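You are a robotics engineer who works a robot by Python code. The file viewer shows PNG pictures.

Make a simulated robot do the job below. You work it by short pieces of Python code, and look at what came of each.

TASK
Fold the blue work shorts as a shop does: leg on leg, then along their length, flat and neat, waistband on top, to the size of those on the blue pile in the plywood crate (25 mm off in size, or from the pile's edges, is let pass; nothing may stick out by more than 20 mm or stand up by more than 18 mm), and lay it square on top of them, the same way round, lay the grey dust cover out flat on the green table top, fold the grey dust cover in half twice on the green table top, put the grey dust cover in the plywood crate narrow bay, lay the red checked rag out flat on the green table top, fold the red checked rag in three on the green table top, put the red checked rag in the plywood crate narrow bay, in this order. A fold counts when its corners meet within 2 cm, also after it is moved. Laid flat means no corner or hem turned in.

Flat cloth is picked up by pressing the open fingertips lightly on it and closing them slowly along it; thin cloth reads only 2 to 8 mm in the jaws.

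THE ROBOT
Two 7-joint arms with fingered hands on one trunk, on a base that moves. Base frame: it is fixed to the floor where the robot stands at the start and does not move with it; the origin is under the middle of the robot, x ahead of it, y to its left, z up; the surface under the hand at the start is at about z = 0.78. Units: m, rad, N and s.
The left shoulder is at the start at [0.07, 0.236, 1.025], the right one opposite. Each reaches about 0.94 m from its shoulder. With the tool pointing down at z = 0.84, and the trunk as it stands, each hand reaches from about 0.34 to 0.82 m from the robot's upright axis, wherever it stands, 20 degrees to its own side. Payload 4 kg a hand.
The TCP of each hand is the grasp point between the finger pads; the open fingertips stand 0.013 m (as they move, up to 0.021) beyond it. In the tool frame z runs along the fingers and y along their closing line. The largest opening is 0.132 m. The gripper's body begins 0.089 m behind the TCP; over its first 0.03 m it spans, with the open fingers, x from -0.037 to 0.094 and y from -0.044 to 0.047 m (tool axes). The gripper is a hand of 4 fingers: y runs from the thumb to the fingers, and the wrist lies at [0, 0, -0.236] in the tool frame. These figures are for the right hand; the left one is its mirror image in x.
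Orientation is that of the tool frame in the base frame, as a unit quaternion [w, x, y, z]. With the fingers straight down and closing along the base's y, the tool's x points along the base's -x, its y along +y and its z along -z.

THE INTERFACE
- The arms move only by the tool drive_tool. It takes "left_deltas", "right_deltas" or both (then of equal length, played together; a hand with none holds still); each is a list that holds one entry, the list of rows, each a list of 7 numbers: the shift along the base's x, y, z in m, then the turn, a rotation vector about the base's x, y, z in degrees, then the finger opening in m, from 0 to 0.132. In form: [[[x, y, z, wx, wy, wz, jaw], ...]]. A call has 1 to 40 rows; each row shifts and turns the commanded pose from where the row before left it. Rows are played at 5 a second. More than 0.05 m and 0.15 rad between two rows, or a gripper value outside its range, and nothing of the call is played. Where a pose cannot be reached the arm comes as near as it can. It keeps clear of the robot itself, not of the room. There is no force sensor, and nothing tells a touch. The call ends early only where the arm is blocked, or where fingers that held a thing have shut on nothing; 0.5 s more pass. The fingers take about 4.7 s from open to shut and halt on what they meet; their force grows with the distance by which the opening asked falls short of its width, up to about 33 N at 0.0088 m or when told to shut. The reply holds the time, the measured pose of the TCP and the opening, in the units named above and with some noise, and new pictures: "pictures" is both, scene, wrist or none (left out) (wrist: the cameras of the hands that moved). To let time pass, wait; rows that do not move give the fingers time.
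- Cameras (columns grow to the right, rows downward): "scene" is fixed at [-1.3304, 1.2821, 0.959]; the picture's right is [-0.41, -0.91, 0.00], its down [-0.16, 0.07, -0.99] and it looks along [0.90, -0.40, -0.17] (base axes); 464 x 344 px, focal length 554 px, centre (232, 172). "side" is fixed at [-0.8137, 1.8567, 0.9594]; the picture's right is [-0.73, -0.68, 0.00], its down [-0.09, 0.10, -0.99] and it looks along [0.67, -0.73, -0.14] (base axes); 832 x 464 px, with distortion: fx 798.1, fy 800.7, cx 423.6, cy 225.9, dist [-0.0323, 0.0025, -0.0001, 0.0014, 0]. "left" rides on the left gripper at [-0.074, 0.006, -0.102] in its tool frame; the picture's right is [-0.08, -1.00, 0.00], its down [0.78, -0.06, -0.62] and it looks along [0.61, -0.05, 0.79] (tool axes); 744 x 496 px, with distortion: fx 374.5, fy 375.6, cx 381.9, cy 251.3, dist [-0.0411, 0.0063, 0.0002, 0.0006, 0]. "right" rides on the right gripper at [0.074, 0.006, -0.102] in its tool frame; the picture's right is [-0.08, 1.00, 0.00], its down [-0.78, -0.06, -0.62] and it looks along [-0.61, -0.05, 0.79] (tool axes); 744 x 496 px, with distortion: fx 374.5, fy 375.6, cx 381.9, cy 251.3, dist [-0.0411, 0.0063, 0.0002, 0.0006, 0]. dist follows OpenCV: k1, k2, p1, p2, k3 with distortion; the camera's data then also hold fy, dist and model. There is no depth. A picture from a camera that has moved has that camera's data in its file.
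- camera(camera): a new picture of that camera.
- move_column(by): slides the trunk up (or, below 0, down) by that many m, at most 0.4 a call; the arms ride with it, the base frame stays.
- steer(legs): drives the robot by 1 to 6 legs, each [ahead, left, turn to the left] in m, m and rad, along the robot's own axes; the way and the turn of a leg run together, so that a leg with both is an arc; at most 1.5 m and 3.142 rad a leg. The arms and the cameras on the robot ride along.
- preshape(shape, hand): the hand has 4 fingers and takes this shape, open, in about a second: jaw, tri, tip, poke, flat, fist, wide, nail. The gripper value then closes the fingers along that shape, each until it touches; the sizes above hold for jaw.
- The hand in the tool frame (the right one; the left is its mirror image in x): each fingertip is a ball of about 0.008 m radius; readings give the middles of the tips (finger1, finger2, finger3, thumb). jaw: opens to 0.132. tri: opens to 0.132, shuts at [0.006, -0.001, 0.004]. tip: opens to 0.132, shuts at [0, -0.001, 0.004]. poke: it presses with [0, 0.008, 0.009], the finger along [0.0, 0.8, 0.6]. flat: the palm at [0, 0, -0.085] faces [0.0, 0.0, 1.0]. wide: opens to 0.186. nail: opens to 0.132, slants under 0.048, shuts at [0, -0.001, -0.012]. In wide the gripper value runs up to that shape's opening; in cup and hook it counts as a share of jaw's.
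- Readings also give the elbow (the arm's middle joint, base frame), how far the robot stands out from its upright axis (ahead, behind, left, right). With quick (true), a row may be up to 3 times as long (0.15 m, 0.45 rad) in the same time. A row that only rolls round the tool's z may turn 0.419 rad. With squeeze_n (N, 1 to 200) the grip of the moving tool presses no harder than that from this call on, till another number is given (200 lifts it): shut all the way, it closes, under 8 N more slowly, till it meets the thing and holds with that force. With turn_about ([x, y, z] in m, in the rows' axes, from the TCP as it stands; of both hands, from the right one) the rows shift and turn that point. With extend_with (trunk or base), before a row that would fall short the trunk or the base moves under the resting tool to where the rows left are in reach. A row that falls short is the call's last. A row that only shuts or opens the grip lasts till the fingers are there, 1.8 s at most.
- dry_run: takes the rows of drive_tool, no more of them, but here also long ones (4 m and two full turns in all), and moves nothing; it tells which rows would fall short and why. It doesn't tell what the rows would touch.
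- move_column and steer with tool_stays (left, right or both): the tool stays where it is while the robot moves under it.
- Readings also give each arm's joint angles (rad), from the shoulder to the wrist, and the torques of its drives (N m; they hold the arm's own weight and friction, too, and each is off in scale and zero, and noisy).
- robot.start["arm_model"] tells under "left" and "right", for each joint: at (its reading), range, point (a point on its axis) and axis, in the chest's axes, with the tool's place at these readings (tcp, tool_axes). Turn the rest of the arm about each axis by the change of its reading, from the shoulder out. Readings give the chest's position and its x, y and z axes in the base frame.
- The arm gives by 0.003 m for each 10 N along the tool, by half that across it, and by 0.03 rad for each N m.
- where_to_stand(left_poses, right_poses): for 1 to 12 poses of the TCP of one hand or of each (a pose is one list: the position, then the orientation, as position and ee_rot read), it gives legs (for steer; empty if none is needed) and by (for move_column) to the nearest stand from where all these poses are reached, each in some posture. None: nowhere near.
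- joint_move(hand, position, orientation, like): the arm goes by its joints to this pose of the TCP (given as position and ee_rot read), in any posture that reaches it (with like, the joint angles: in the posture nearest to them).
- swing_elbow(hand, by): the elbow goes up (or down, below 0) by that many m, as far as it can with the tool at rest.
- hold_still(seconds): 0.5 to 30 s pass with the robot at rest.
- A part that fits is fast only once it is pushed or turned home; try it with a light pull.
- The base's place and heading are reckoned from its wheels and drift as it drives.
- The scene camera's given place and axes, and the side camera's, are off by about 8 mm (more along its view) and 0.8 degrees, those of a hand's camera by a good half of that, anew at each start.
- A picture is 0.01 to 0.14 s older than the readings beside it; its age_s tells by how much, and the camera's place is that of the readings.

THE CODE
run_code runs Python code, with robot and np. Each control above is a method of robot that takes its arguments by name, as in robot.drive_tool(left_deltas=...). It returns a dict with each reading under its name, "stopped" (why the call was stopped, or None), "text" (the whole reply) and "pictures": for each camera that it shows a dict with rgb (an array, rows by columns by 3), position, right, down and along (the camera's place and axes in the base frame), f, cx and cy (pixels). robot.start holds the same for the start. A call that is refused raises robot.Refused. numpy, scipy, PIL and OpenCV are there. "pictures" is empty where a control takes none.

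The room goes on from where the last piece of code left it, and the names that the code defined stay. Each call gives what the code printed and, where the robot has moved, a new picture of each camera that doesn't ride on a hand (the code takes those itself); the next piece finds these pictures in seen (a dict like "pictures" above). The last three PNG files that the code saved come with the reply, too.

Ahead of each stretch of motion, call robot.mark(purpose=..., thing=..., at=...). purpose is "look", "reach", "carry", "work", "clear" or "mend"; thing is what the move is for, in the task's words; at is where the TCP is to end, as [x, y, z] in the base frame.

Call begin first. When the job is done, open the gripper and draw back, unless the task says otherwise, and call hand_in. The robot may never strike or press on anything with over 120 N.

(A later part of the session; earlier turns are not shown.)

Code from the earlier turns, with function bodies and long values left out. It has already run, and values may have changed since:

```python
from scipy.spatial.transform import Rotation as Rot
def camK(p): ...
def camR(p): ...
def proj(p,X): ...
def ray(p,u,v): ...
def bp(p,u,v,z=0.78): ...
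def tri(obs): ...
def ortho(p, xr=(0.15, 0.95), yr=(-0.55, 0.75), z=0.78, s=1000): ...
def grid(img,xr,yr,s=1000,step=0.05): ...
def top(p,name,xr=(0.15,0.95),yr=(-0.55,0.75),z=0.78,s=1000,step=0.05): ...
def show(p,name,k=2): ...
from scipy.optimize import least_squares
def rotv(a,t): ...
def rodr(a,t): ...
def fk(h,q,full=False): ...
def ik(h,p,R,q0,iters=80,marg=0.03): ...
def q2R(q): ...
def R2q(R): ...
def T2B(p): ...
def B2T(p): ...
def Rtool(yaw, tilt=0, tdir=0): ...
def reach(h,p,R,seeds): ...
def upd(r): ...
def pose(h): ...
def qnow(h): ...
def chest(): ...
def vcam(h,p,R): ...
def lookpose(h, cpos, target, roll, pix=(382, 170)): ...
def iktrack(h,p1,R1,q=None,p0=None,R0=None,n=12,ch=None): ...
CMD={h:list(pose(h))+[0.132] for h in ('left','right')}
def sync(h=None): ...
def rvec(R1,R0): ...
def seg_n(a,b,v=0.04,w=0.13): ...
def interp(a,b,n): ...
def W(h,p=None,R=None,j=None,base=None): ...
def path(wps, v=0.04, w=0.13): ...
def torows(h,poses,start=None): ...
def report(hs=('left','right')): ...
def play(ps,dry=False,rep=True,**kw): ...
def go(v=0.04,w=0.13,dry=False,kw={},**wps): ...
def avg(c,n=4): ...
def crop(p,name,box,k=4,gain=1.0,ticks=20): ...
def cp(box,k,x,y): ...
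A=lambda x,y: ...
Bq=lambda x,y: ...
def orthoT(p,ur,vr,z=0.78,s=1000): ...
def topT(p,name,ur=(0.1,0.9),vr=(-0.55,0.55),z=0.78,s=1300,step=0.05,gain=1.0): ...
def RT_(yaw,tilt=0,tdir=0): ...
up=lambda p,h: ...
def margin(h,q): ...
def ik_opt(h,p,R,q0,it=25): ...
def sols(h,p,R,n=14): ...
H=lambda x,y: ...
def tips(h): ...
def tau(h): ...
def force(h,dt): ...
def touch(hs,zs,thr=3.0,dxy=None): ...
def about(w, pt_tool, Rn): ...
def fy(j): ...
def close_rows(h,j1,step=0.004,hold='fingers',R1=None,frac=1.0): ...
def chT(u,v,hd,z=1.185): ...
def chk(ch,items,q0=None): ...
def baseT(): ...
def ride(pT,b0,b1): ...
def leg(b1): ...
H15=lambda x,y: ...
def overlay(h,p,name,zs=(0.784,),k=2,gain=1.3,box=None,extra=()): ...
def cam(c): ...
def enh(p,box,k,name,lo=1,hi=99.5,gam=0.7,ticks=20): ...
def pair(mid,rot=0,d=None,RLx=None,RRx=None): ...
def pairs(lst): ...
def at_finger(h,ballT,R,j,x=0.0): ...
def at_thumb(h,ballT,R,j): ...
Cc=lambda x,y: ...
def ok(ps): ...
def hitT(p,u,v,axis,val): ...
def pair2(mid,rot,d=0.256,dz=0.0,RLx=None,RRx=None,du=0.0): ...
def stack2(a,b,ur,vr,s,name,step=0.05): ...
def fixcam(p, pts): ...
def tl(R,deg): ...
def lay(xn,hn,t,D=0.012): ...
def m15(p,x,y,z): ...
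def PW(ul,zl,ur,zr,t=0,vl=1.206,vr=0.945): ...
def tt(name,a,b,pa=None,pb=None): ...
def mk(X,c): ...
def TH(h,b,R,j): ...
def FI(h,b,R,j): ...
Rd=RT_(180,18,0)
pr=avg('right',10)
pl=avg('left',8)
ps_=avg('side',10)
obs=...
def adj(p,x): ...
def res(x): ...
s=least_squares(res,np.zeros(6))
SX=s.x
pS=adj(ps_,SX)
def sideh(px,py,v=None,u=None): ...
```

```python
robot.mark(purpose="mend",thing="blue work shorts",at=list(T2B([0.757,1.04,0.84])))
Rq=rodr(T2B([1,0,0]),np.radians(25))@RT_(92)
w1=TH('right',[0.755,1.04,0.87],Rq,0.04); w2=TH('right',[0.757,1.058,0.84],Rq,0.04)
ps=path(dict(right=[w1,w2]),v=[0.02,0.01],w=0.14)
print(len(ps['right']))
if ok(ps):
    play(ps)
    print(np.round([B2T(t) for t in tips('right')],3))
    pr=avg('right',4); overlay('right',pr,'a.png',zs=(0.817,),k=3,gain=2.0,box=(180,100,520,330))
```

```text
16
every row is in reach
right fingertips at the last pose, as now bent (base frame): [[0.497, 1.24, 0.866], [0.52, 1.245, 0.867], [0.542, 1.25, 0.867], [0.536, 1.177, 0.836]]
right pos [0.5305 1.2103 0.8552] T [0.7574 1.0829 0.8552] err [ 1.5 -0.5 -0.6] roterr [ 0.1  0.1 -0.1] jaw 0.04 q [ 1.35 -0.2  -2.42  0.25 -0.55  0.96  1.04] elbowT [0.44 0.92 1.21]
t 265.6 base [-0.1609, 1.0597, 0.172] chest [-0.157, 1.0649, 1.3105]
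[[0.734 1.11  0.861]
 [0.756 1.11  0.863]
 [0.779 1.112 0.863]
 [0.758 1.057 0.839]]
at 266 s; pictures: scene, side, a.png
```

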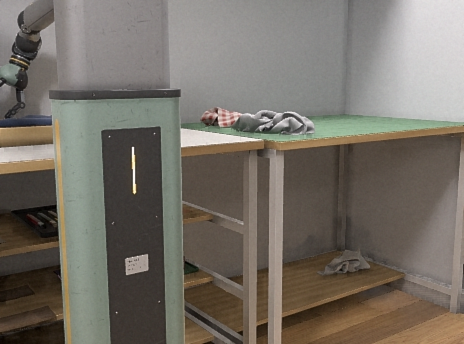

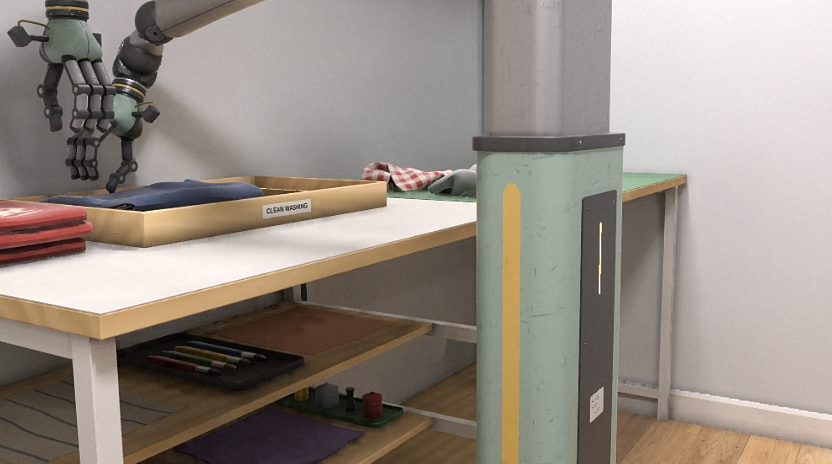

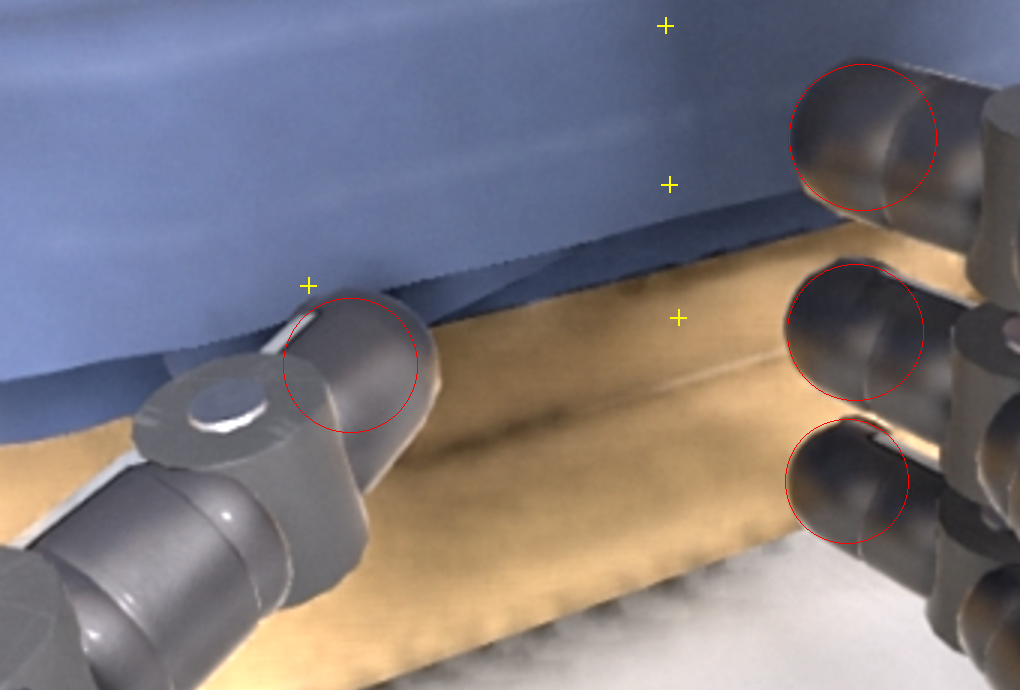

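```python
def ov(x,y,z): return np.round(B2T(bp(pr,180+x/3-.5,100+y/3-.5,z)),3)
print('top edge',ov(330,300,0.824),ov(150,352,0.824),'strip edge',ov(450,312,0.82),ov(560,258,0.818),'corner',ov(168,375,0.817))
w=TH('right',[0.7595,1.058,0.831],Rq,0.041)
go(right=[w],v=0.005)
t0=tau('right'); z0=CMD['right'][0][2]
touch(['right'],[z0-0.003,z0-0.006,z0-0.008,z0-0.010],thr=3.0)
print(np.round([B2T(t) for t in tips('right')],3))
pr=avg('right',3); overlay('right',pr,'a.png',zs=(0.817,),k=3,gain=2.0,box=(100,100,520,330))
```

```text
top edge [0.757 1.059 0.824] [0.757 1.036 0.824] strip edge [0.765 1.075 0.82 ] [0.763 1.092 0.818] corner [0.765 1.037 0.817]
right pos [0.5332 1.211  0.8463] T [0.7602 1.083  0.8463] err [ 1.9 -0.7 -0.8] roterr [ 0.   0.2 -0.1] jaw 0.041 q [ 1.32 -0.21 -2.55  0.21 -0.36  1.02  1.23] elbowT [0.43 0.92 1.2 ]
t 266.7 base [-0.1609, 1.0597, 0.172] chest [-0.1571, 1.065, 1.3105]
right cmd 0.8440540820851178 z 0.8457 F [-0.7 -1.1  2.3] tipz [0.0061 0.0047 0.0053 0.0036] jaw 0.0412
right cmd 0.8410540820851178 z 0.8453 F [-0.4 -1.6  5.4] tipz [0.0061 0.0047 0.0053 0.0036] jaw 0.0409
[[0.737 1.11  0.851]
 [0.759 1.11  0.853]
 [0.782 1.111 0.853]
 [0.761 1.058 0.83 ]]
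at 268 s; pictures: scene, side, a.png
```

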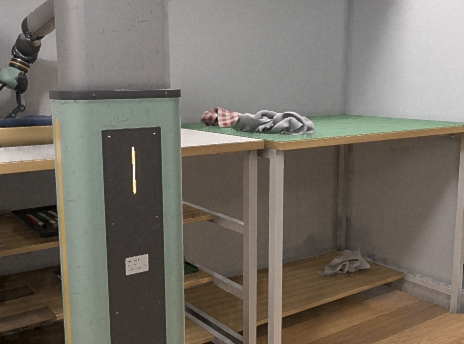

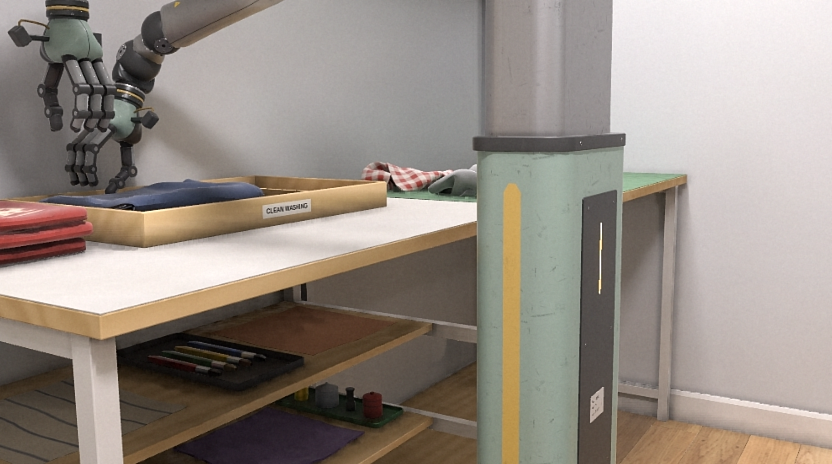

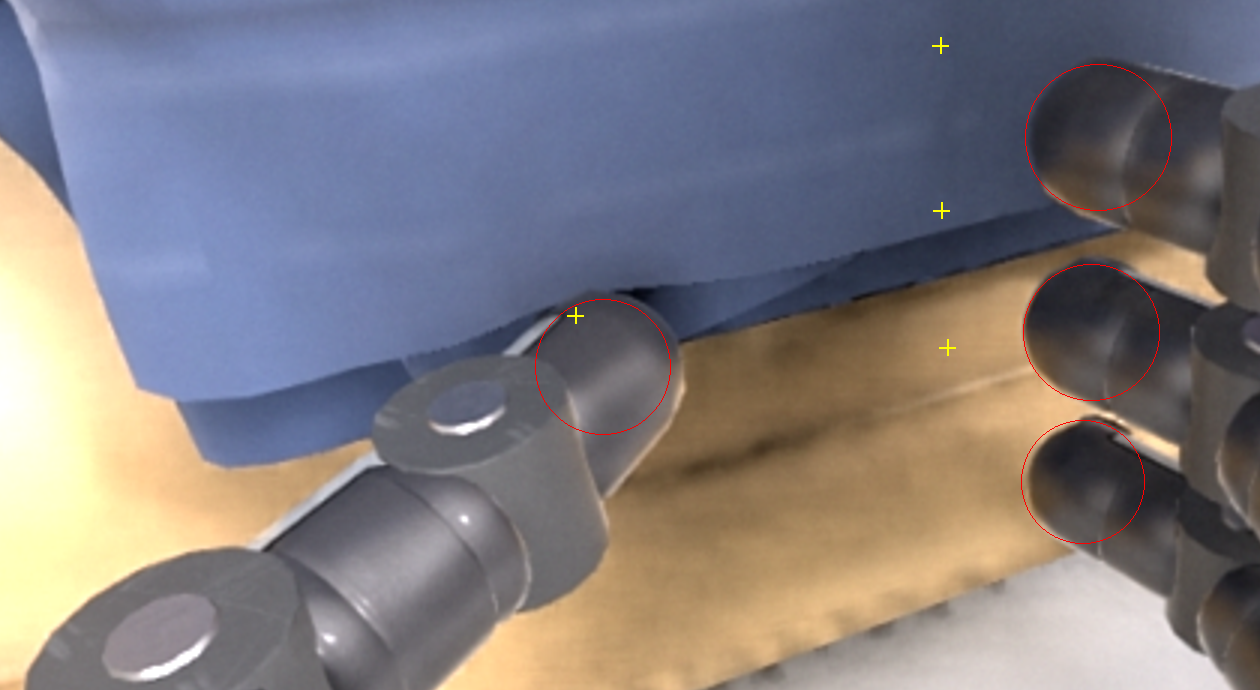

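```python
p0,R0,j0=CMD['right']
ps=path(dict(right=[(p0+T2B([0.001,-0.026,0.0]),R0,0.044)]),v=0.004)
if ok(ps):
    play(ps); print(np.round(force('right',tau('right')-t0),1)); print(np.round([B2T(t) for t in tips('right')],3))
    pr=avg('right',3); overlay('right',pr,'a.png',zs=(0.817,),k=3,gain=2.0,box=(100,100,520,330))
    pl=avg('left',3); topT(pl,'b.png',(0.42,0.86),(0.84,1.28),0.825,2000,0.05,1.6)
```

```text
every row is in reach
right fingertips at the last pose, as now bent (base frame): [[0.508, 1.207, 0.848], [0.531, 1.212, 0.848], [0.553, 1.217, 0.849], [0.543, 1.161, 0.826]]
right pos [0.5391 1.1886 0.8454] T [0.7616 1.0599 0.8454] err [1.7 2.2 4.3] roterr [ 0.1  0.1 -0. ] jaw 0.0439 q [ 1.36 -0.14 -2.51  0.32 -0.36  0.97  1.19] elbowT [0.44 0.89 1.21]
t 269.8 base [-0.1609, 1.0597, 0.172] chest [-0.159, 1.0653, 1.311]
[-0.5  4.4  6.7]
[[0.737 1.087 0.853]
 [0.761 1.088 0.853]
 [0.784 1.089 0.853]
 [0.764 1.034 0.83 ]]
at 270 s; pictures: scene, side, a.png, b.png
```

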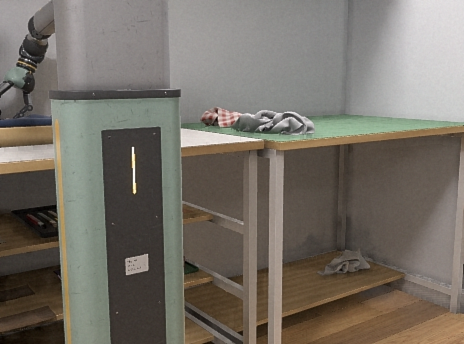

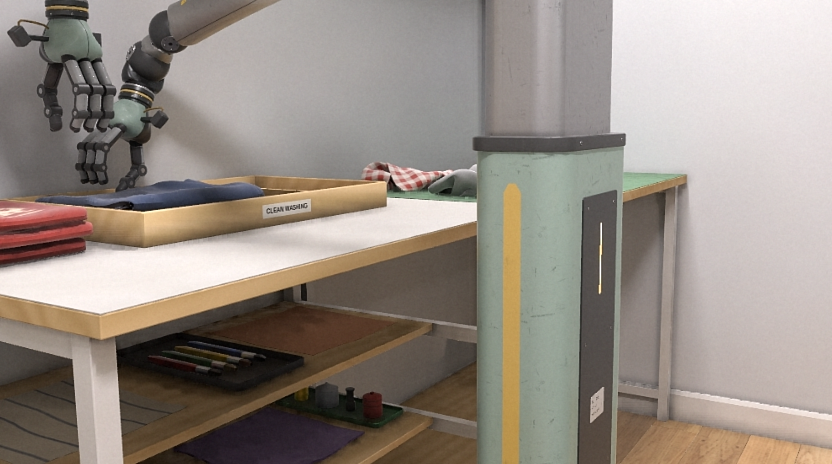

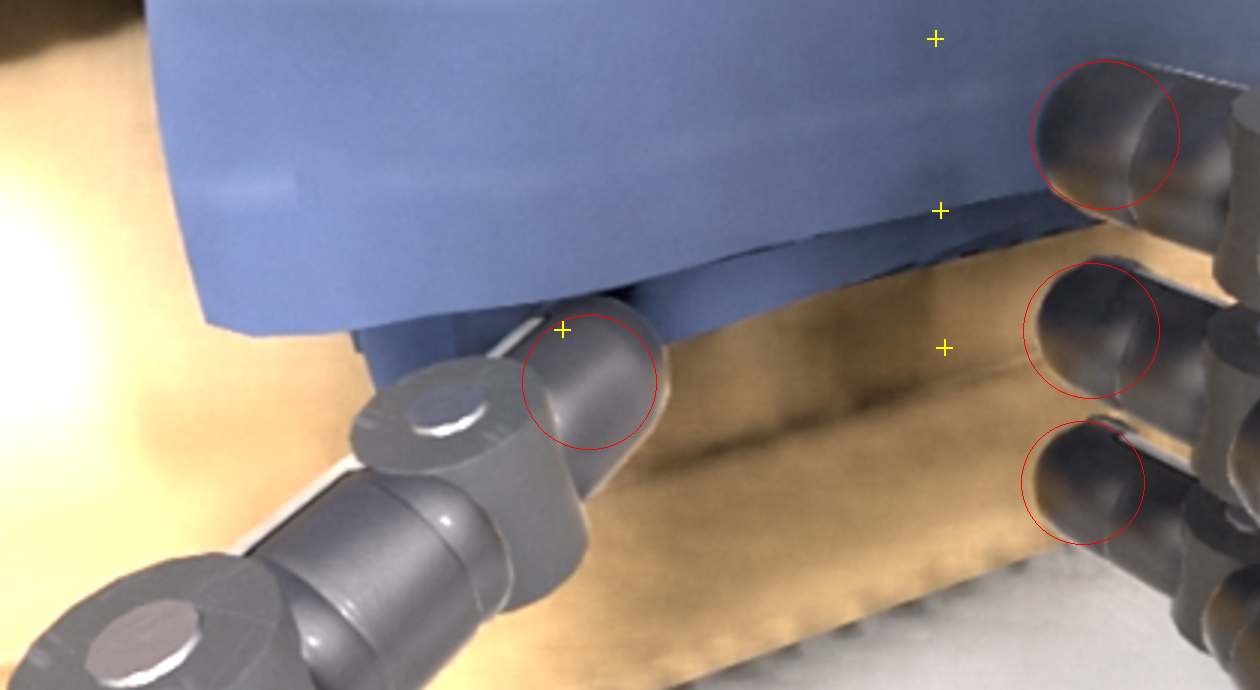

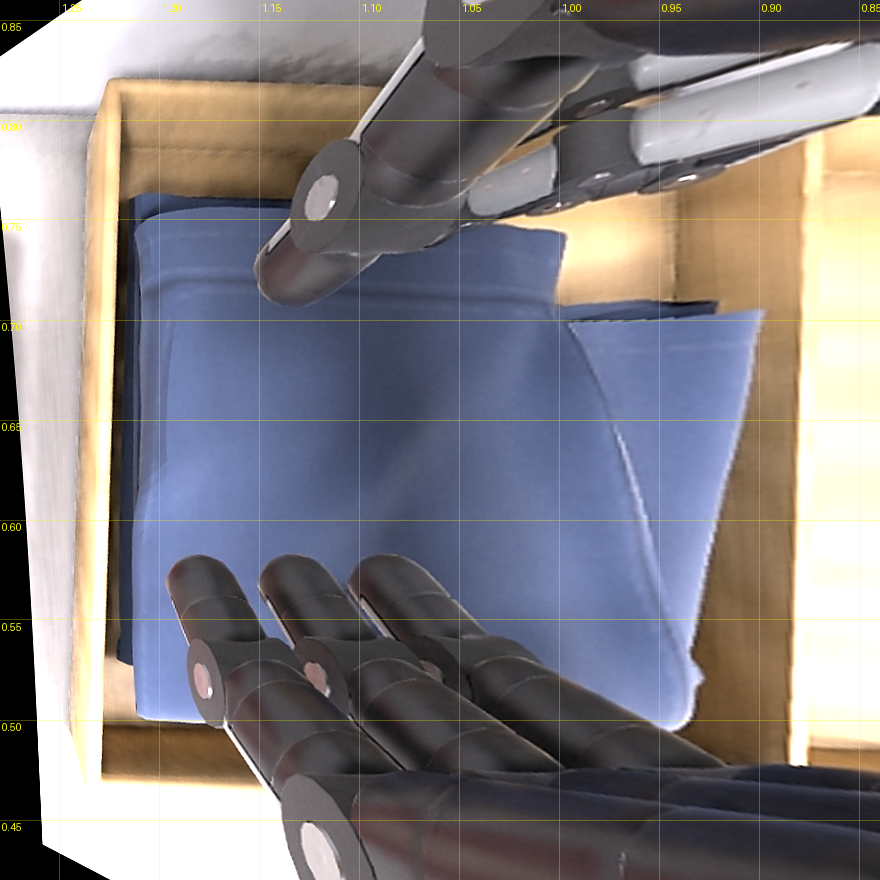

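```python
L_=[FI('left',[0.70,1.175,0.885],Rd,0.03),FI('left',[0.724,1.163,0.856],Rd,0.012),FI('left',[0.725,1.163,0.833],Rd,0.013)]
ps=path(dict(left=L_),v=[0.012,0.009,0.006],w=0.07)
if ok(ps):
    play(ps); tL=tau('left')
    z0=CMD['left'][0][2]
    touch(['left'],[z0-0.004,z0-0.006],thr=3.0)
    p0,R0,_=CMD['left']
    ps=path(dict(left=[(p0+T2B([0.020,0.016,0.0]),R0,0.017)]),v=0.004)
    play(ps); print(np.round(force('left',tau('left')-tL),1)); print(np.round([B2T(t) for t in tips('left')],3))
    pr=avg('right',3); overlay('right',pr,'a.png',zs=(0.817,),k=3,gain=2.0,box=(100,100,520,330))
    pl2=avg('left',2); show(pl2,'b.png',1.5)
```

```text
every row is in reach
left fingertips at the last pose, as now bent (base frame): [[0.459, 1.302, 0.826], [0.464, 1.279, 0.826], [0.468, 1.257, 0.826], [0.535, 1.293, 0.851]]
left pos [0.497  1.2856 0.843 ] T [0.7393 1.1633 0.843 ] err [2.4 0.8 0.9] roterr [ 0.2 -0.   0.2] jaw 0.0126 q [ 1.51  0.21 -2.07  1.13 -0.91 -0.12 -0.56] elbowT [0.47 1.35 1.27]
t 274.5 base [-0.1609, 1.0597, 0.172] chest [-0.1589, 1.0649, 1.311]
left cmd 0.838081520502725 z 0.8402 F [-1.2  0.3  3.3] tipz [0.0051 0.0044 0.005  0.004 ] jaw 0.0121
left pos [0.514  1.3034 0.8397] T [0.7594 1.1774 0.8397] err [ 2.9 -1.   1.6] roterr [0. 0. 0.] jaw 0.0173 q [ 1.49  0.2  -2.08  1.03 -0.88 -0.06 -0.63] elbowT [0.47 1.34 1.27]
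t 277.0 base [-0.1609, 1.0597, 0.172] chest [-0.159, 1.0645, 1.3109]
[ 0.  -3.4  1. ]
[[0.745 1.2   0.83 ]
 [0.745 1.177 0.829]
 [0.744 1.154 0.83 ]
 [0.777 1.177 0.841]]
at 278 s; pictures: scene, side, a.png, b.png
```

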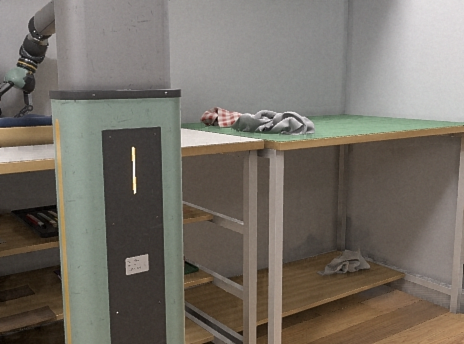

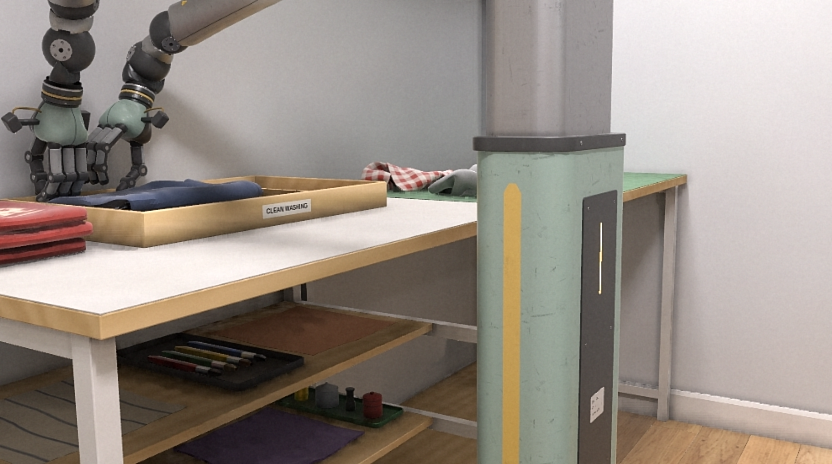

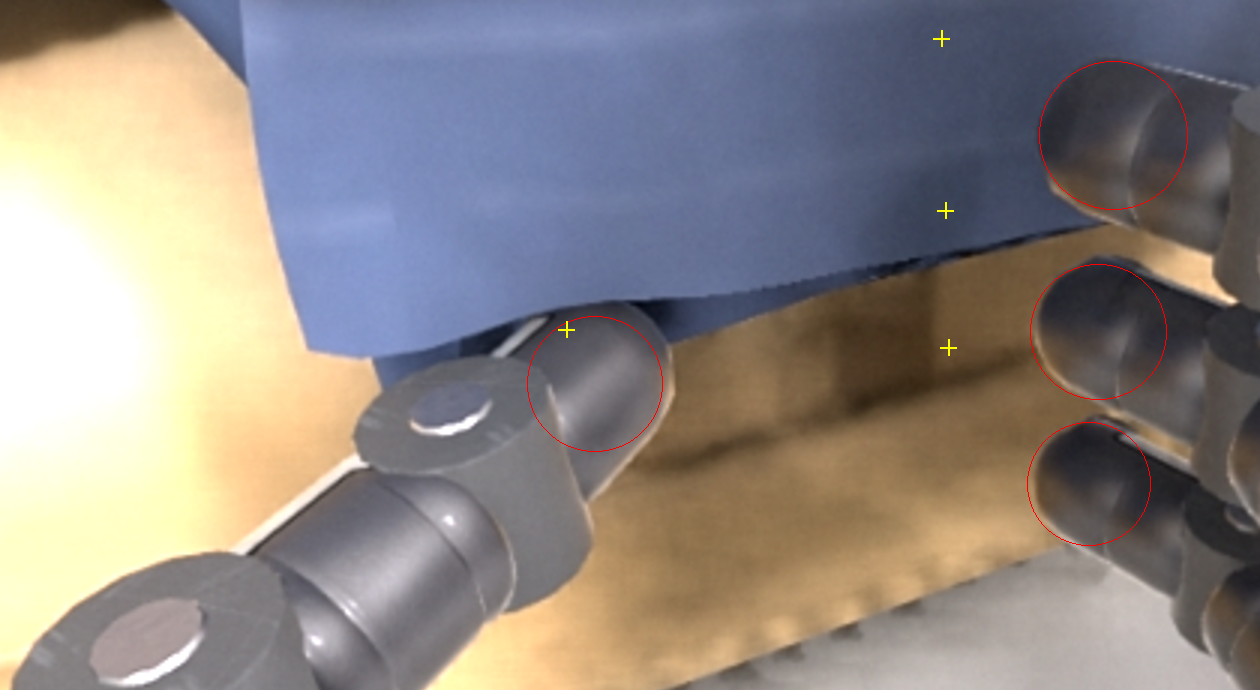

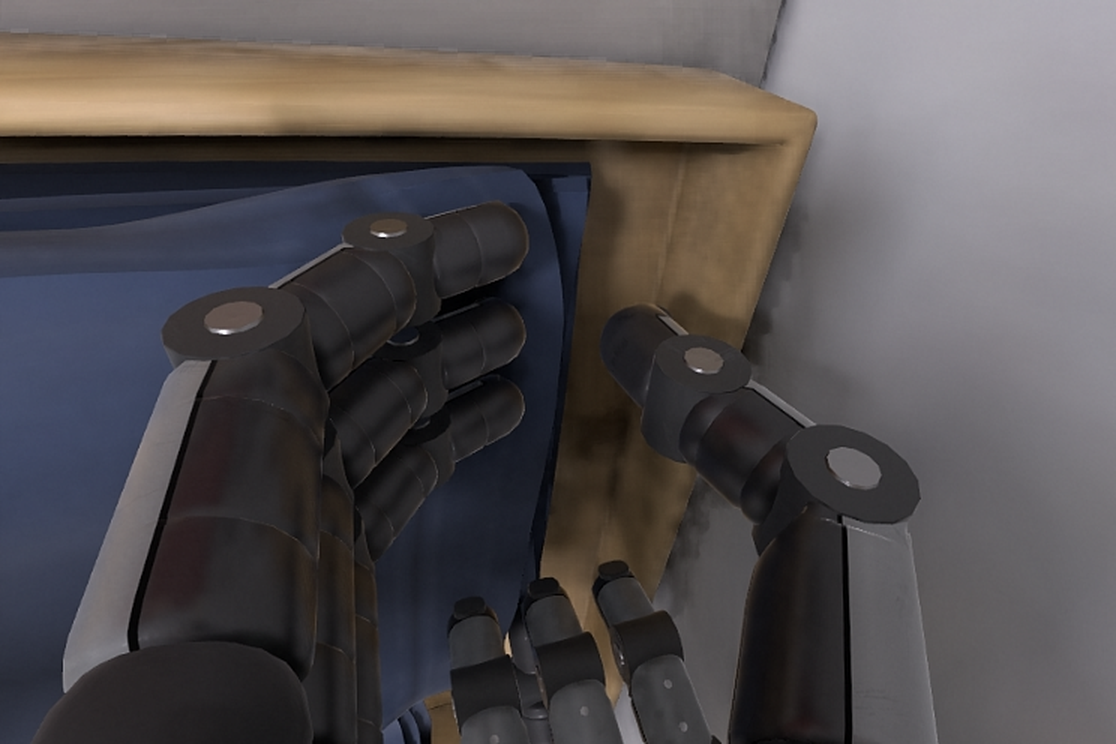

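```python
robot.mark(purpose="clear",thing="blue work shorts",at=list(T2B([0.61,1.215,0.96])))
pL,RL_,_=CMD['left']; pR,RR_,_=CMD['right']
ps=path(dict(left=[(pL+T2B([0,0,0.022]),RL_,0.022),(T2B([0.61,1.215,0.965]),RT_(180),0.10)],
             right=[(pR+T2B([0.002,-0.004,0.022]),RR_,0.049),(T2B([0.61,0.955,0.965]),RT_(180),0.10)]),v=[0.008,0.025],w=0.13)
if ok(ps):
    play(ps)
    pr=avg('right',4); pl=avg('left',4); show(pr,'a.png',1.5); show(pl,'b.png',1.5); ps_=avg('side',6); enh(ps_,(20,140,280,230),6,'c.png',hi=70)
```

```text
every row is in reach
left fingertips at the last pose, as now bent (base frame): [[0.342, 1.331, 0.961], [0.347, 1.309, 0.961], [0.351, 1.286, 0.961], [0.381, 1.316, 0.962]]
right fingertips at the last pose, as now bent (base frame): [[0.387, 1.026, 0.959], [0.383, 1.048, 0.959], [0.378, 1.071, 0.959], [0.44, 1.06, 0.961]]
left pos [0.3635 1.3115 0.9655] T [0.6134 1.2148 0.9655] err [3.4 0.5 0.5] roterr [ 0.  -0.2 -0.1] jaw 0.0994 q [ 1.78  0.47 -2.    1.61 -1.23  0.17 -0.42] elbowT [0.45 1.43 1.37]
right pos [0.4109 1.0534 0.9646] T [0.6093 0.9525 0.9646] err [-0.1 -2.6 -0.4] roterr [0.2 0.  0.1] jaw 0.097 q [ 1.92  0.28 -2.23  1.6  -1.    0.32 -0.3 ] elbowT [0.44 0.76 1.41]
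t 282.1 base [-0.1609, 1.0597, 0.172] chest [-0.1575, 1.0642, 1.3114]
at 282 s; pictures: scene, side, a.png, b.png, c.png
```

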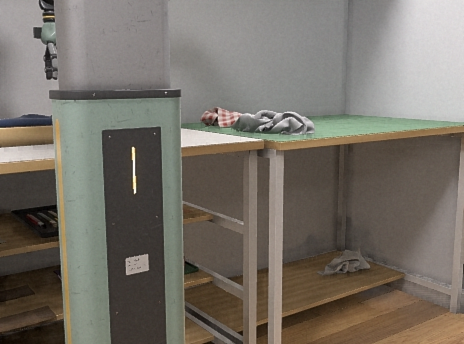

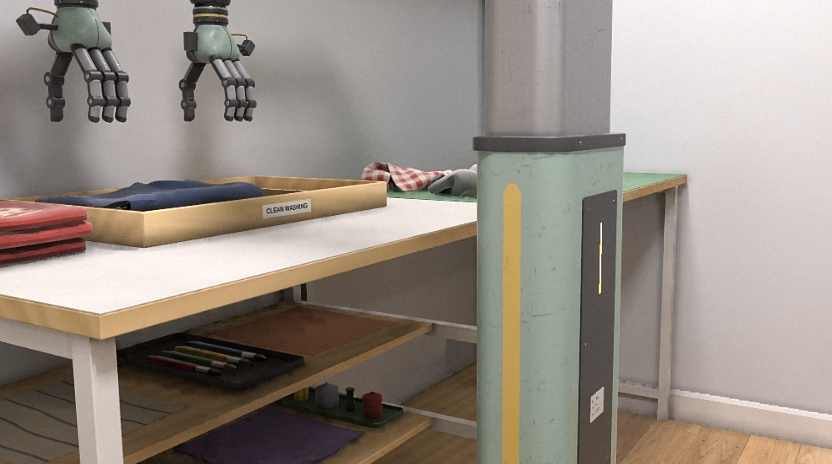

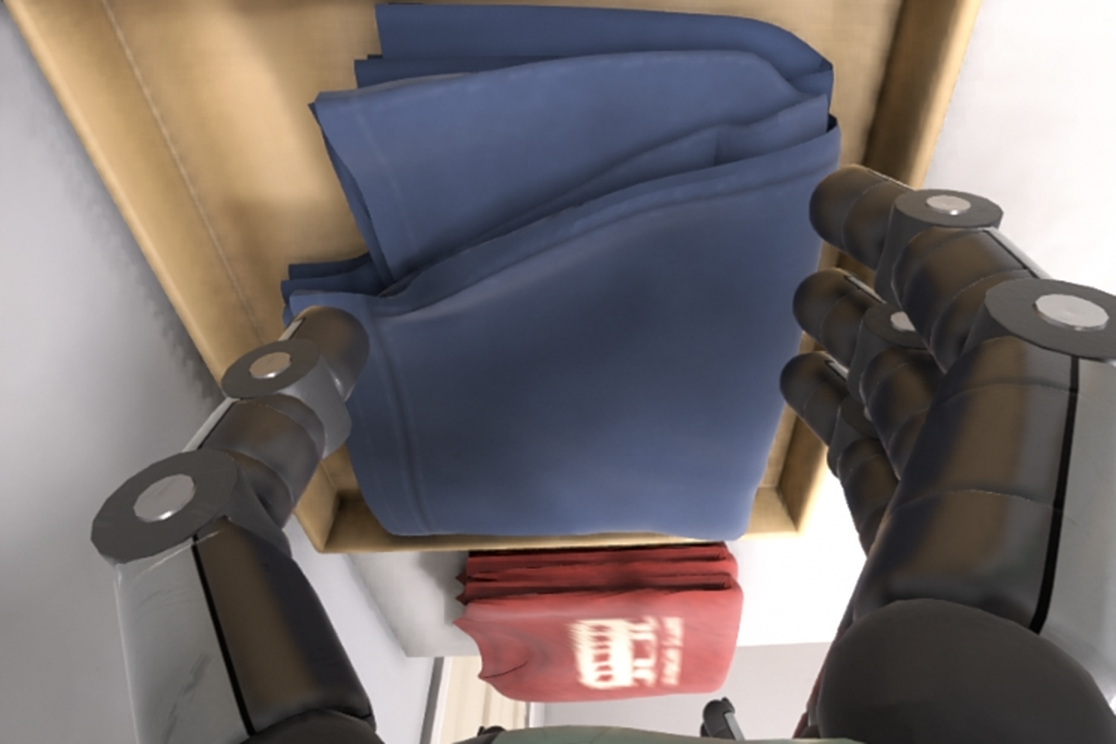

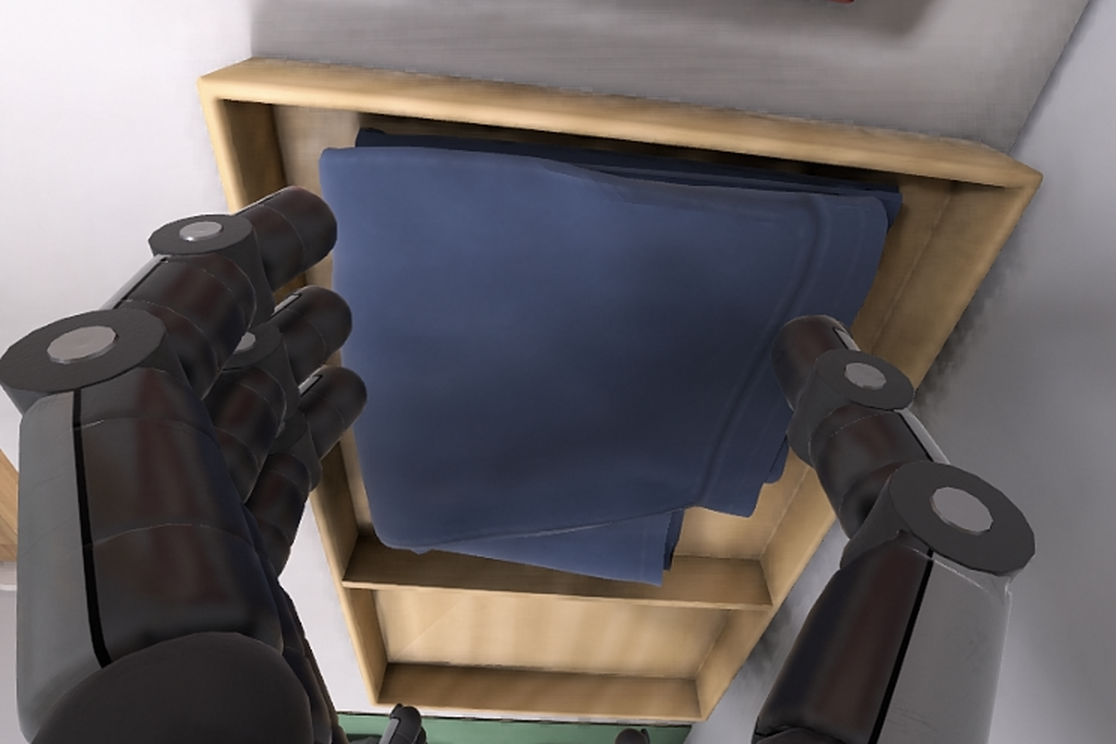

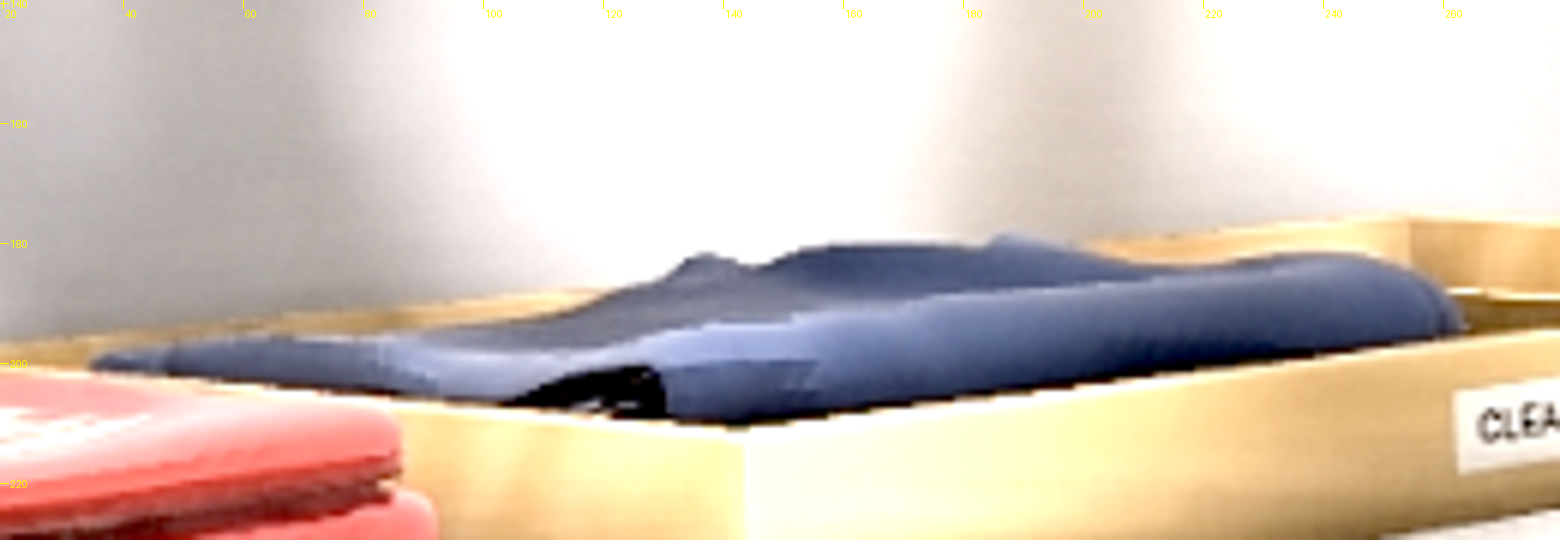

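```python
tt('top waist corner',H15(750,517),H15(290,293))
tt('hem top',H15(662,585),H15(316,93))
tt('hem low',H15(672,568),H15(307,105))
print('pile corners',m15(pr,281,281,0.803),m15(pl,779,482,0.803),m15(pl,902,190,0.803),m15(pr,355,60,0.803))
print('waist left',m15(pl,882,200,0.82),m15(pr,395,533,0.82),'fold left',m15(pl,321,152,0.825),'fold right',m15(pr,838,120,0.825))
pS=adj(ps_,SX)
print('waist corner',sideh(137,182,v=1.008),'rib',sideh(165,180,v=1.0),'hem',sideh(187,178.3,v=0.918),'fold right',sideh(240,181.6,u=0.52),'fold mid',sideh(190,187.5,u=0.525),'fold left',sideh(140,193.3,u=0.53),'left edge',sideh(62,195.5,v=1.19))
topT(pl,'a.png',(0.42,0.86),(0.84,1.28),0.826,2000,0.05,1.6); topT(pr,'b.png',(0.42,0.86),(0.84,1.28),0.826,2000,0.05,1.6)
```

```text
top waist corner [0.746 1.002 0.838] [array([0.6, 0.3]), array([ 0.8, -0.3])]
hem top [0.704 0.919 0.837] [array([0.8, 0.4]), array([ 1.7, -0.3])]
hem low [0.712 0.924 0.827] [array([1.6, 0.7]), array([ 3.2, -0.5])]
pile corners [0.771 1.013 0.803] [0.776 0.999 0.803] [0.774 1.207 0.803] [0.698 0.913 0.803]
waist left [0.756 1.207 0.82 ] [0.758 1.209 0.82 ] fold left [0.508 1.211 0.825] fold right [0.499 0.947 0.825]
waist corner [0.762 1.008 0.832] rib [0.695 1.    0.837] hem [0.73  0.918 0.833] fold right [0.52  0.991 0.841] fold mid [0.525 1.095 0.839] fold left [0.53  1.186 0.837] left edge [0.717 1.19  0.825]
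at 282 s; pictures: a.png, b.png
```

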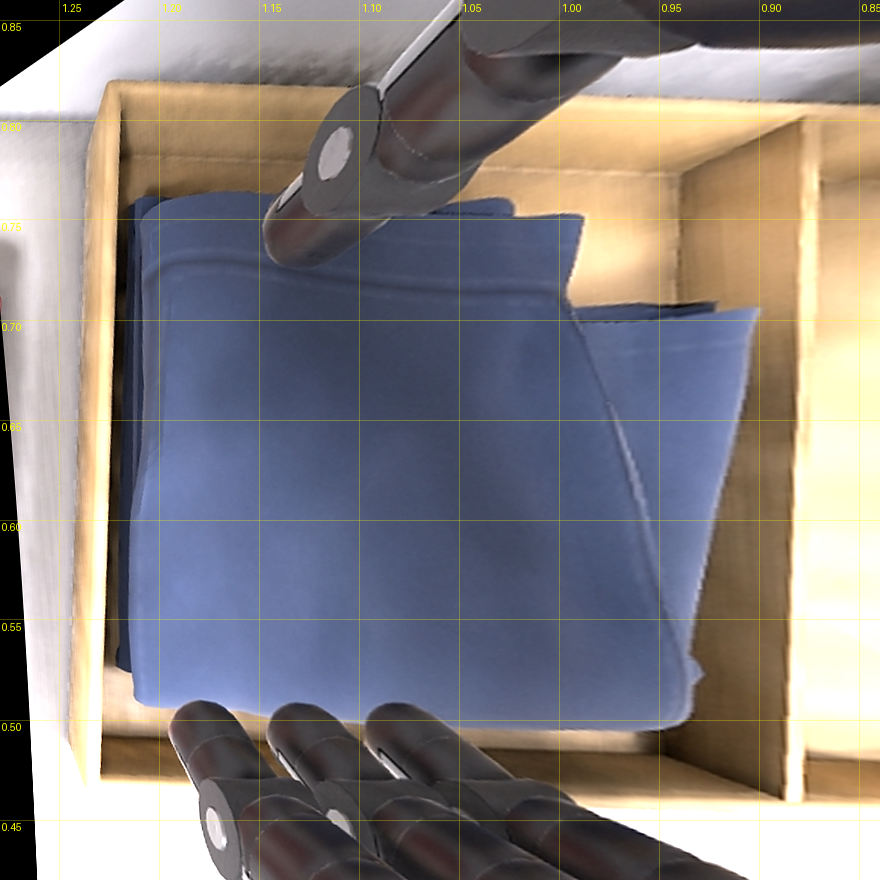

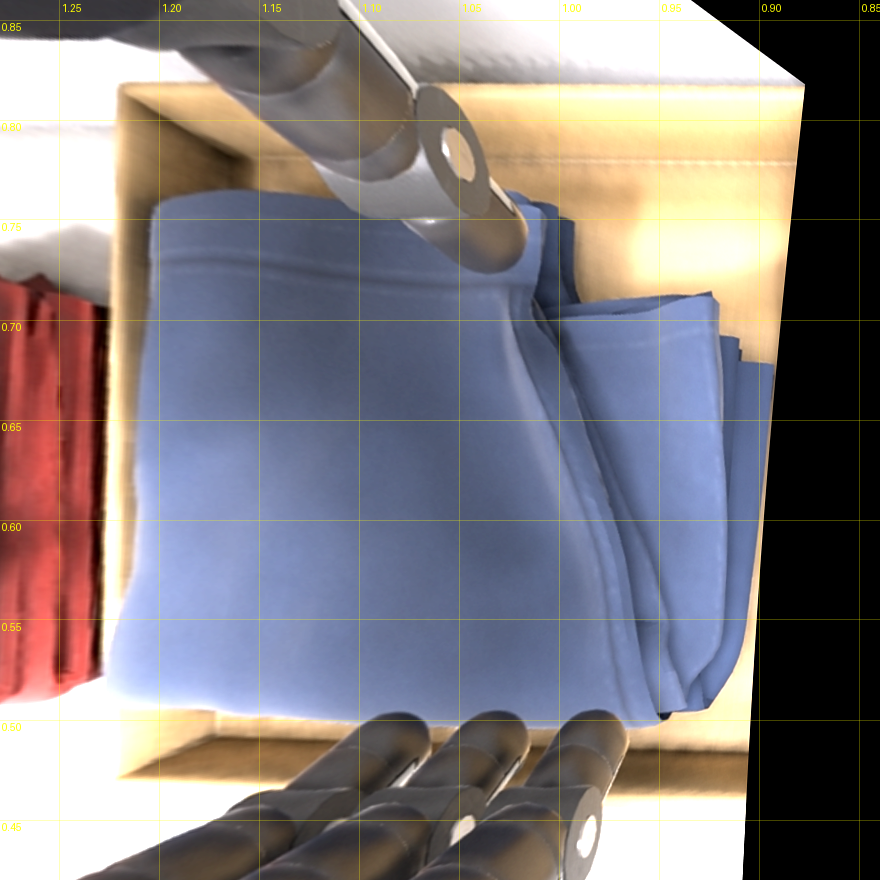

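```python
robot.mark(purpose="work",thing="blue work shorts",at=list(T2B([0.76,1.036,0.838])))
Rd=RT_(180,18,0); Rf=RT_(180,15,0)
R_=[FI('right',[0.69,1.02,0.89],Rd,0.035),FI('right',[0.716,1.033,0.858],Rd,0.014),FI('right',[0.717,1.033,0.830],Rd,0.015),FI('right',[0.745,1.038,0.829],Rd,0.019),FI('right',[0.745,1.038,0.856],Rd,0.022)]
L_=[FI('left',[0.56,1.20,0.92],Rf,0.045),FI('left',[0.53,1.185,0.89],Rf,0.025),FI('left',[0.525,1.183,0.88],Rf,0.02),FI('left',[0.52,1.181,0.872],Rf,0.02),FI('left',[0.518,1.18,0.866],Rf,0.02)]
ps=path(dict(left=L_,right=R_),v=[0.009,0.009,0.006,0.004,0.009],w=0.06)
print(len(ps['left']))
if ok(ps):
    play(ps)
    pr=avg('right',3); show(pr,'a.png',1.5); ps_=avg('side',4); enh(ps_,(20,140,280,230),6,'c.png',hi=70)
```

```text
39
every row is in reach
left fingertips at the last pose, as now bent (base frame): [[0.238, 1.275, 0.856], [0.241, 1.252, 0.856], [0.246, 1.229, 0.856], [0.352, 1.274, 0.888]]
right fingertips at the last pose, as now bent (base frame): [[0.495, 1.131, 0.844], [0.49, 1.154, 0.844], [0.486, 1.176, 0.844], [0.599, 1.175, 0.881]]
left pos [0.2943 1.2634 0.8766] T [0.5362 1.1812 0.8766] err [2.3 1.7 1.2] roterr [0.1 0.3 0.3] jaw 0.0203 q [ 1.63  0.46 -2.08  1.99 -1.09 -0.4  -0.07] elbowT [0.45 1.43 1.31]
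right pos [0.5433 1.1641 0.8661] T [0.7609 1.0351 0.8661] err [ 0.4 -2.9 -0.4] roterr [0.1 0.3 0.1] jaw 0.0211 q [ 1.55 -0.05 -2.19  0.89 -0.89  0.09 -0.52] elbowT [0.46 0.87 1.28]
t 290.2 base [-0.1608, 1.0597, 0.172] chest [-0.1575, 1.0648, 1.3097]
at 290 s; pictures: scene, side, a.png, c.png
```

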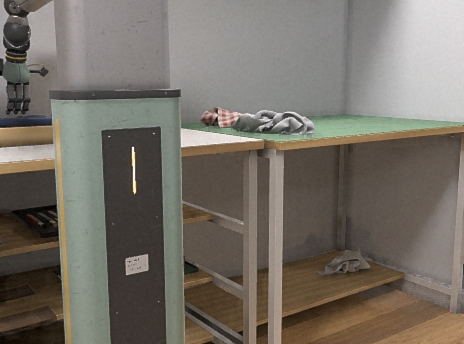

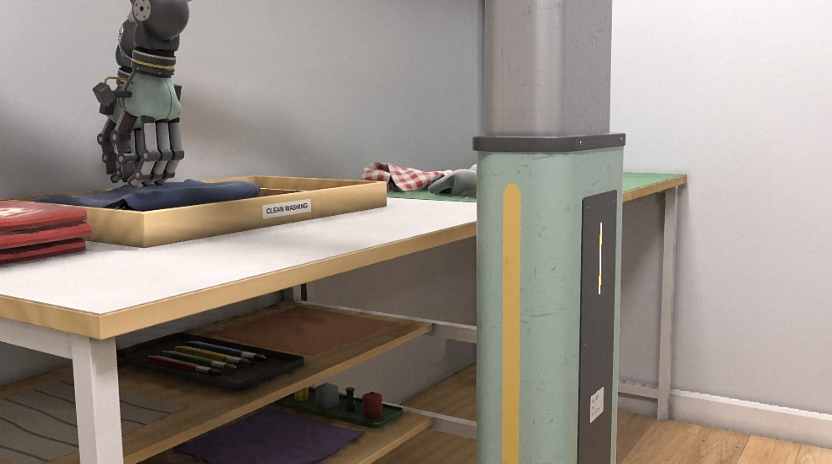

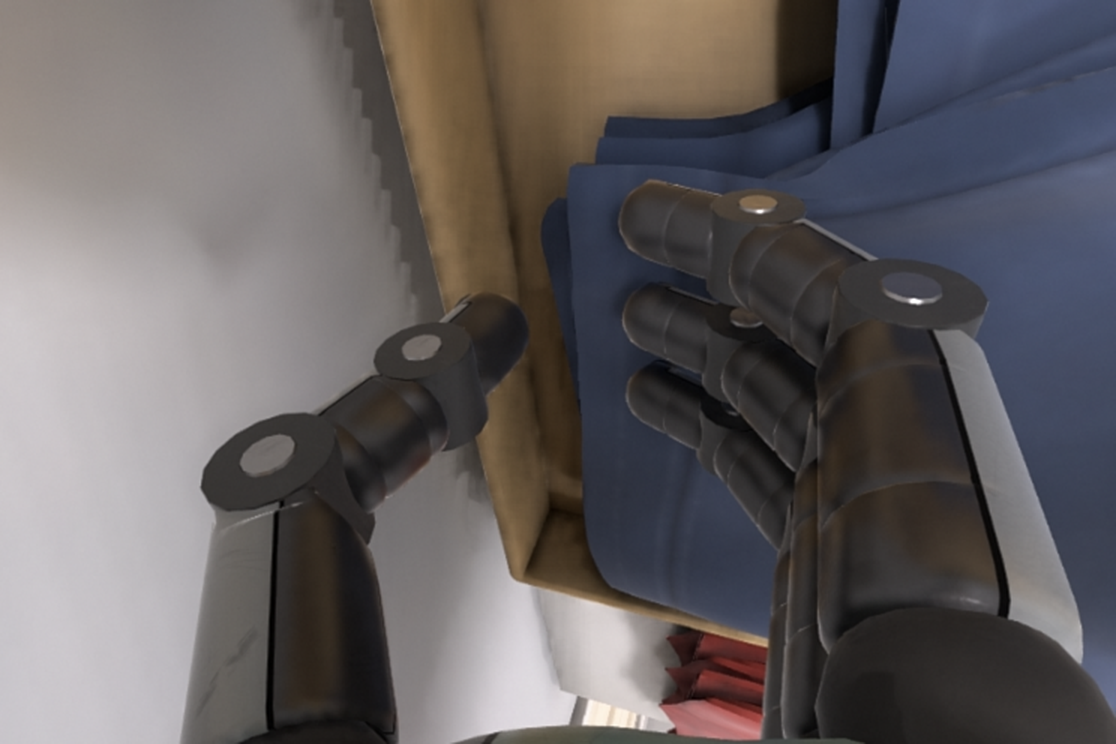

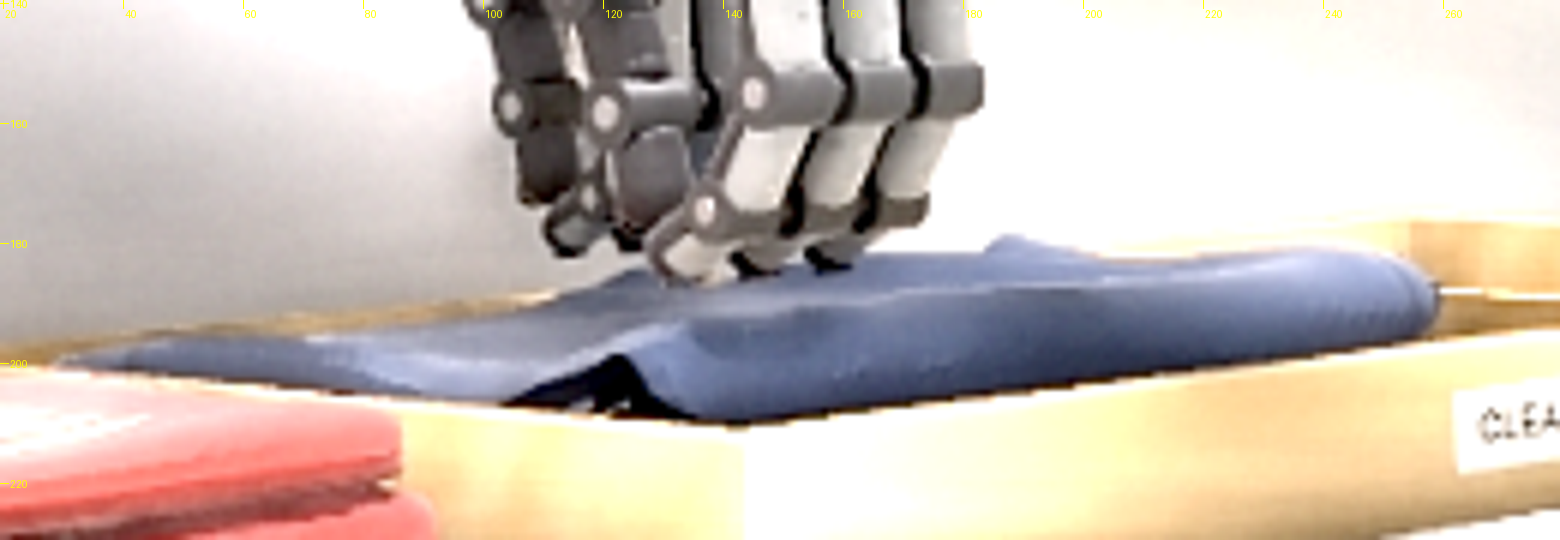

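```python
print('top',m15(pr,569,166,0.828),'lower',m15(pr,552,200,0.818),m15(pr,542,235,0.818),'pile',m15(pr,597,140,0.803))
def pat(h,u,v,z,R,j,zh=0.858):
    return [FI(h,[u,v,zh],R,j),FI(h,[u,v,z],R,j+0.001),FI(h,[u,v,z],R,j+0.0015),FI(h,[u,v,zh],R,j+0.003)]
R_=pat('right',0.685,0.945,0.829,Rd,0.023)+pat('right',0.523,0.975,0.831,Rf,0.027,0.862)+pat('right',0.521,1.04,0.831,Rf,0.031,0.862)
L_=pat('left',0.526,1.18,0.831,Rf,0.021,0.862)+pat('left',0.524,1.112,0.831,Rf,0.025,0.862)+[FI('left',[0.54,1.19,0.90],Rf,0.035),FI('left',[0.55,1.20,0.92],RT_(180,8,0),0.045),FI('left',[0.555,1.205,0.93],RT_(180,5,0),0.055),(T2B([0.61,1.215,0.965]),RT_(180),0.08)]
ps=path(dict(left=L_,right=R_),v=[0.025,0.008,0.01,0.012]*3,w=0.06)
print(len(ps['left']))
for i in range(0,len(ps['left']),2): print(np.round(B2T(ps['left'][i][0])-B2T(ps['right'][i][0]),2),end=' ')
print(ok(ps))
```

```text
top [0.772 1.01  0.828] lower [0.781 1.023 0.818] [0.786 1.034 0.818] pile [0.772 1.01  0.803]
41
[-0.21  0.16  0.01] [-0.19  0.2   0.01] [-0.16  0.24  0.  ] [-0.16  0.24  0.  ] [-0.16  0.24  0.  ] [-0.16  0.24  0.  ] [-0.16  0.24  0.  ] [-0.11  0.21  0.  ] [-0.07  0.18  0.  ] [-0.02  0.15  0.  ] [ 0.    0.14 -0.  ] [ 0.    0.14 -0.  ] [ 0.    0.14 -0.  ] [ 0.    0.14 -0.  ] [0.01 0.14 0.01] [0.02 0.15 0.03] [0.02 0.15 0.05] [0.03 0.16 0.08] [0.04 0.16 0.09] [0.05 0.17 0.09] [0.07 0.18 0.09] every row is in reach
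left fingertips at the last pose, as now bent (base frame): [[0.341, 1.331, 0.962], [0.345, 1.308, 0.962], [0.35, 1.286, 0.962], [0.382, 1.316, 0.963]]
right fingertips at the last pose, as now bent (base frame): [[0.317, 1.097, 0.863], [0.312, 1.12, 0.864], [0.307, 1.142, 0.864], [0.349, 1.127, 0.875]]
True
at 290 s; pictures: scene, side
```

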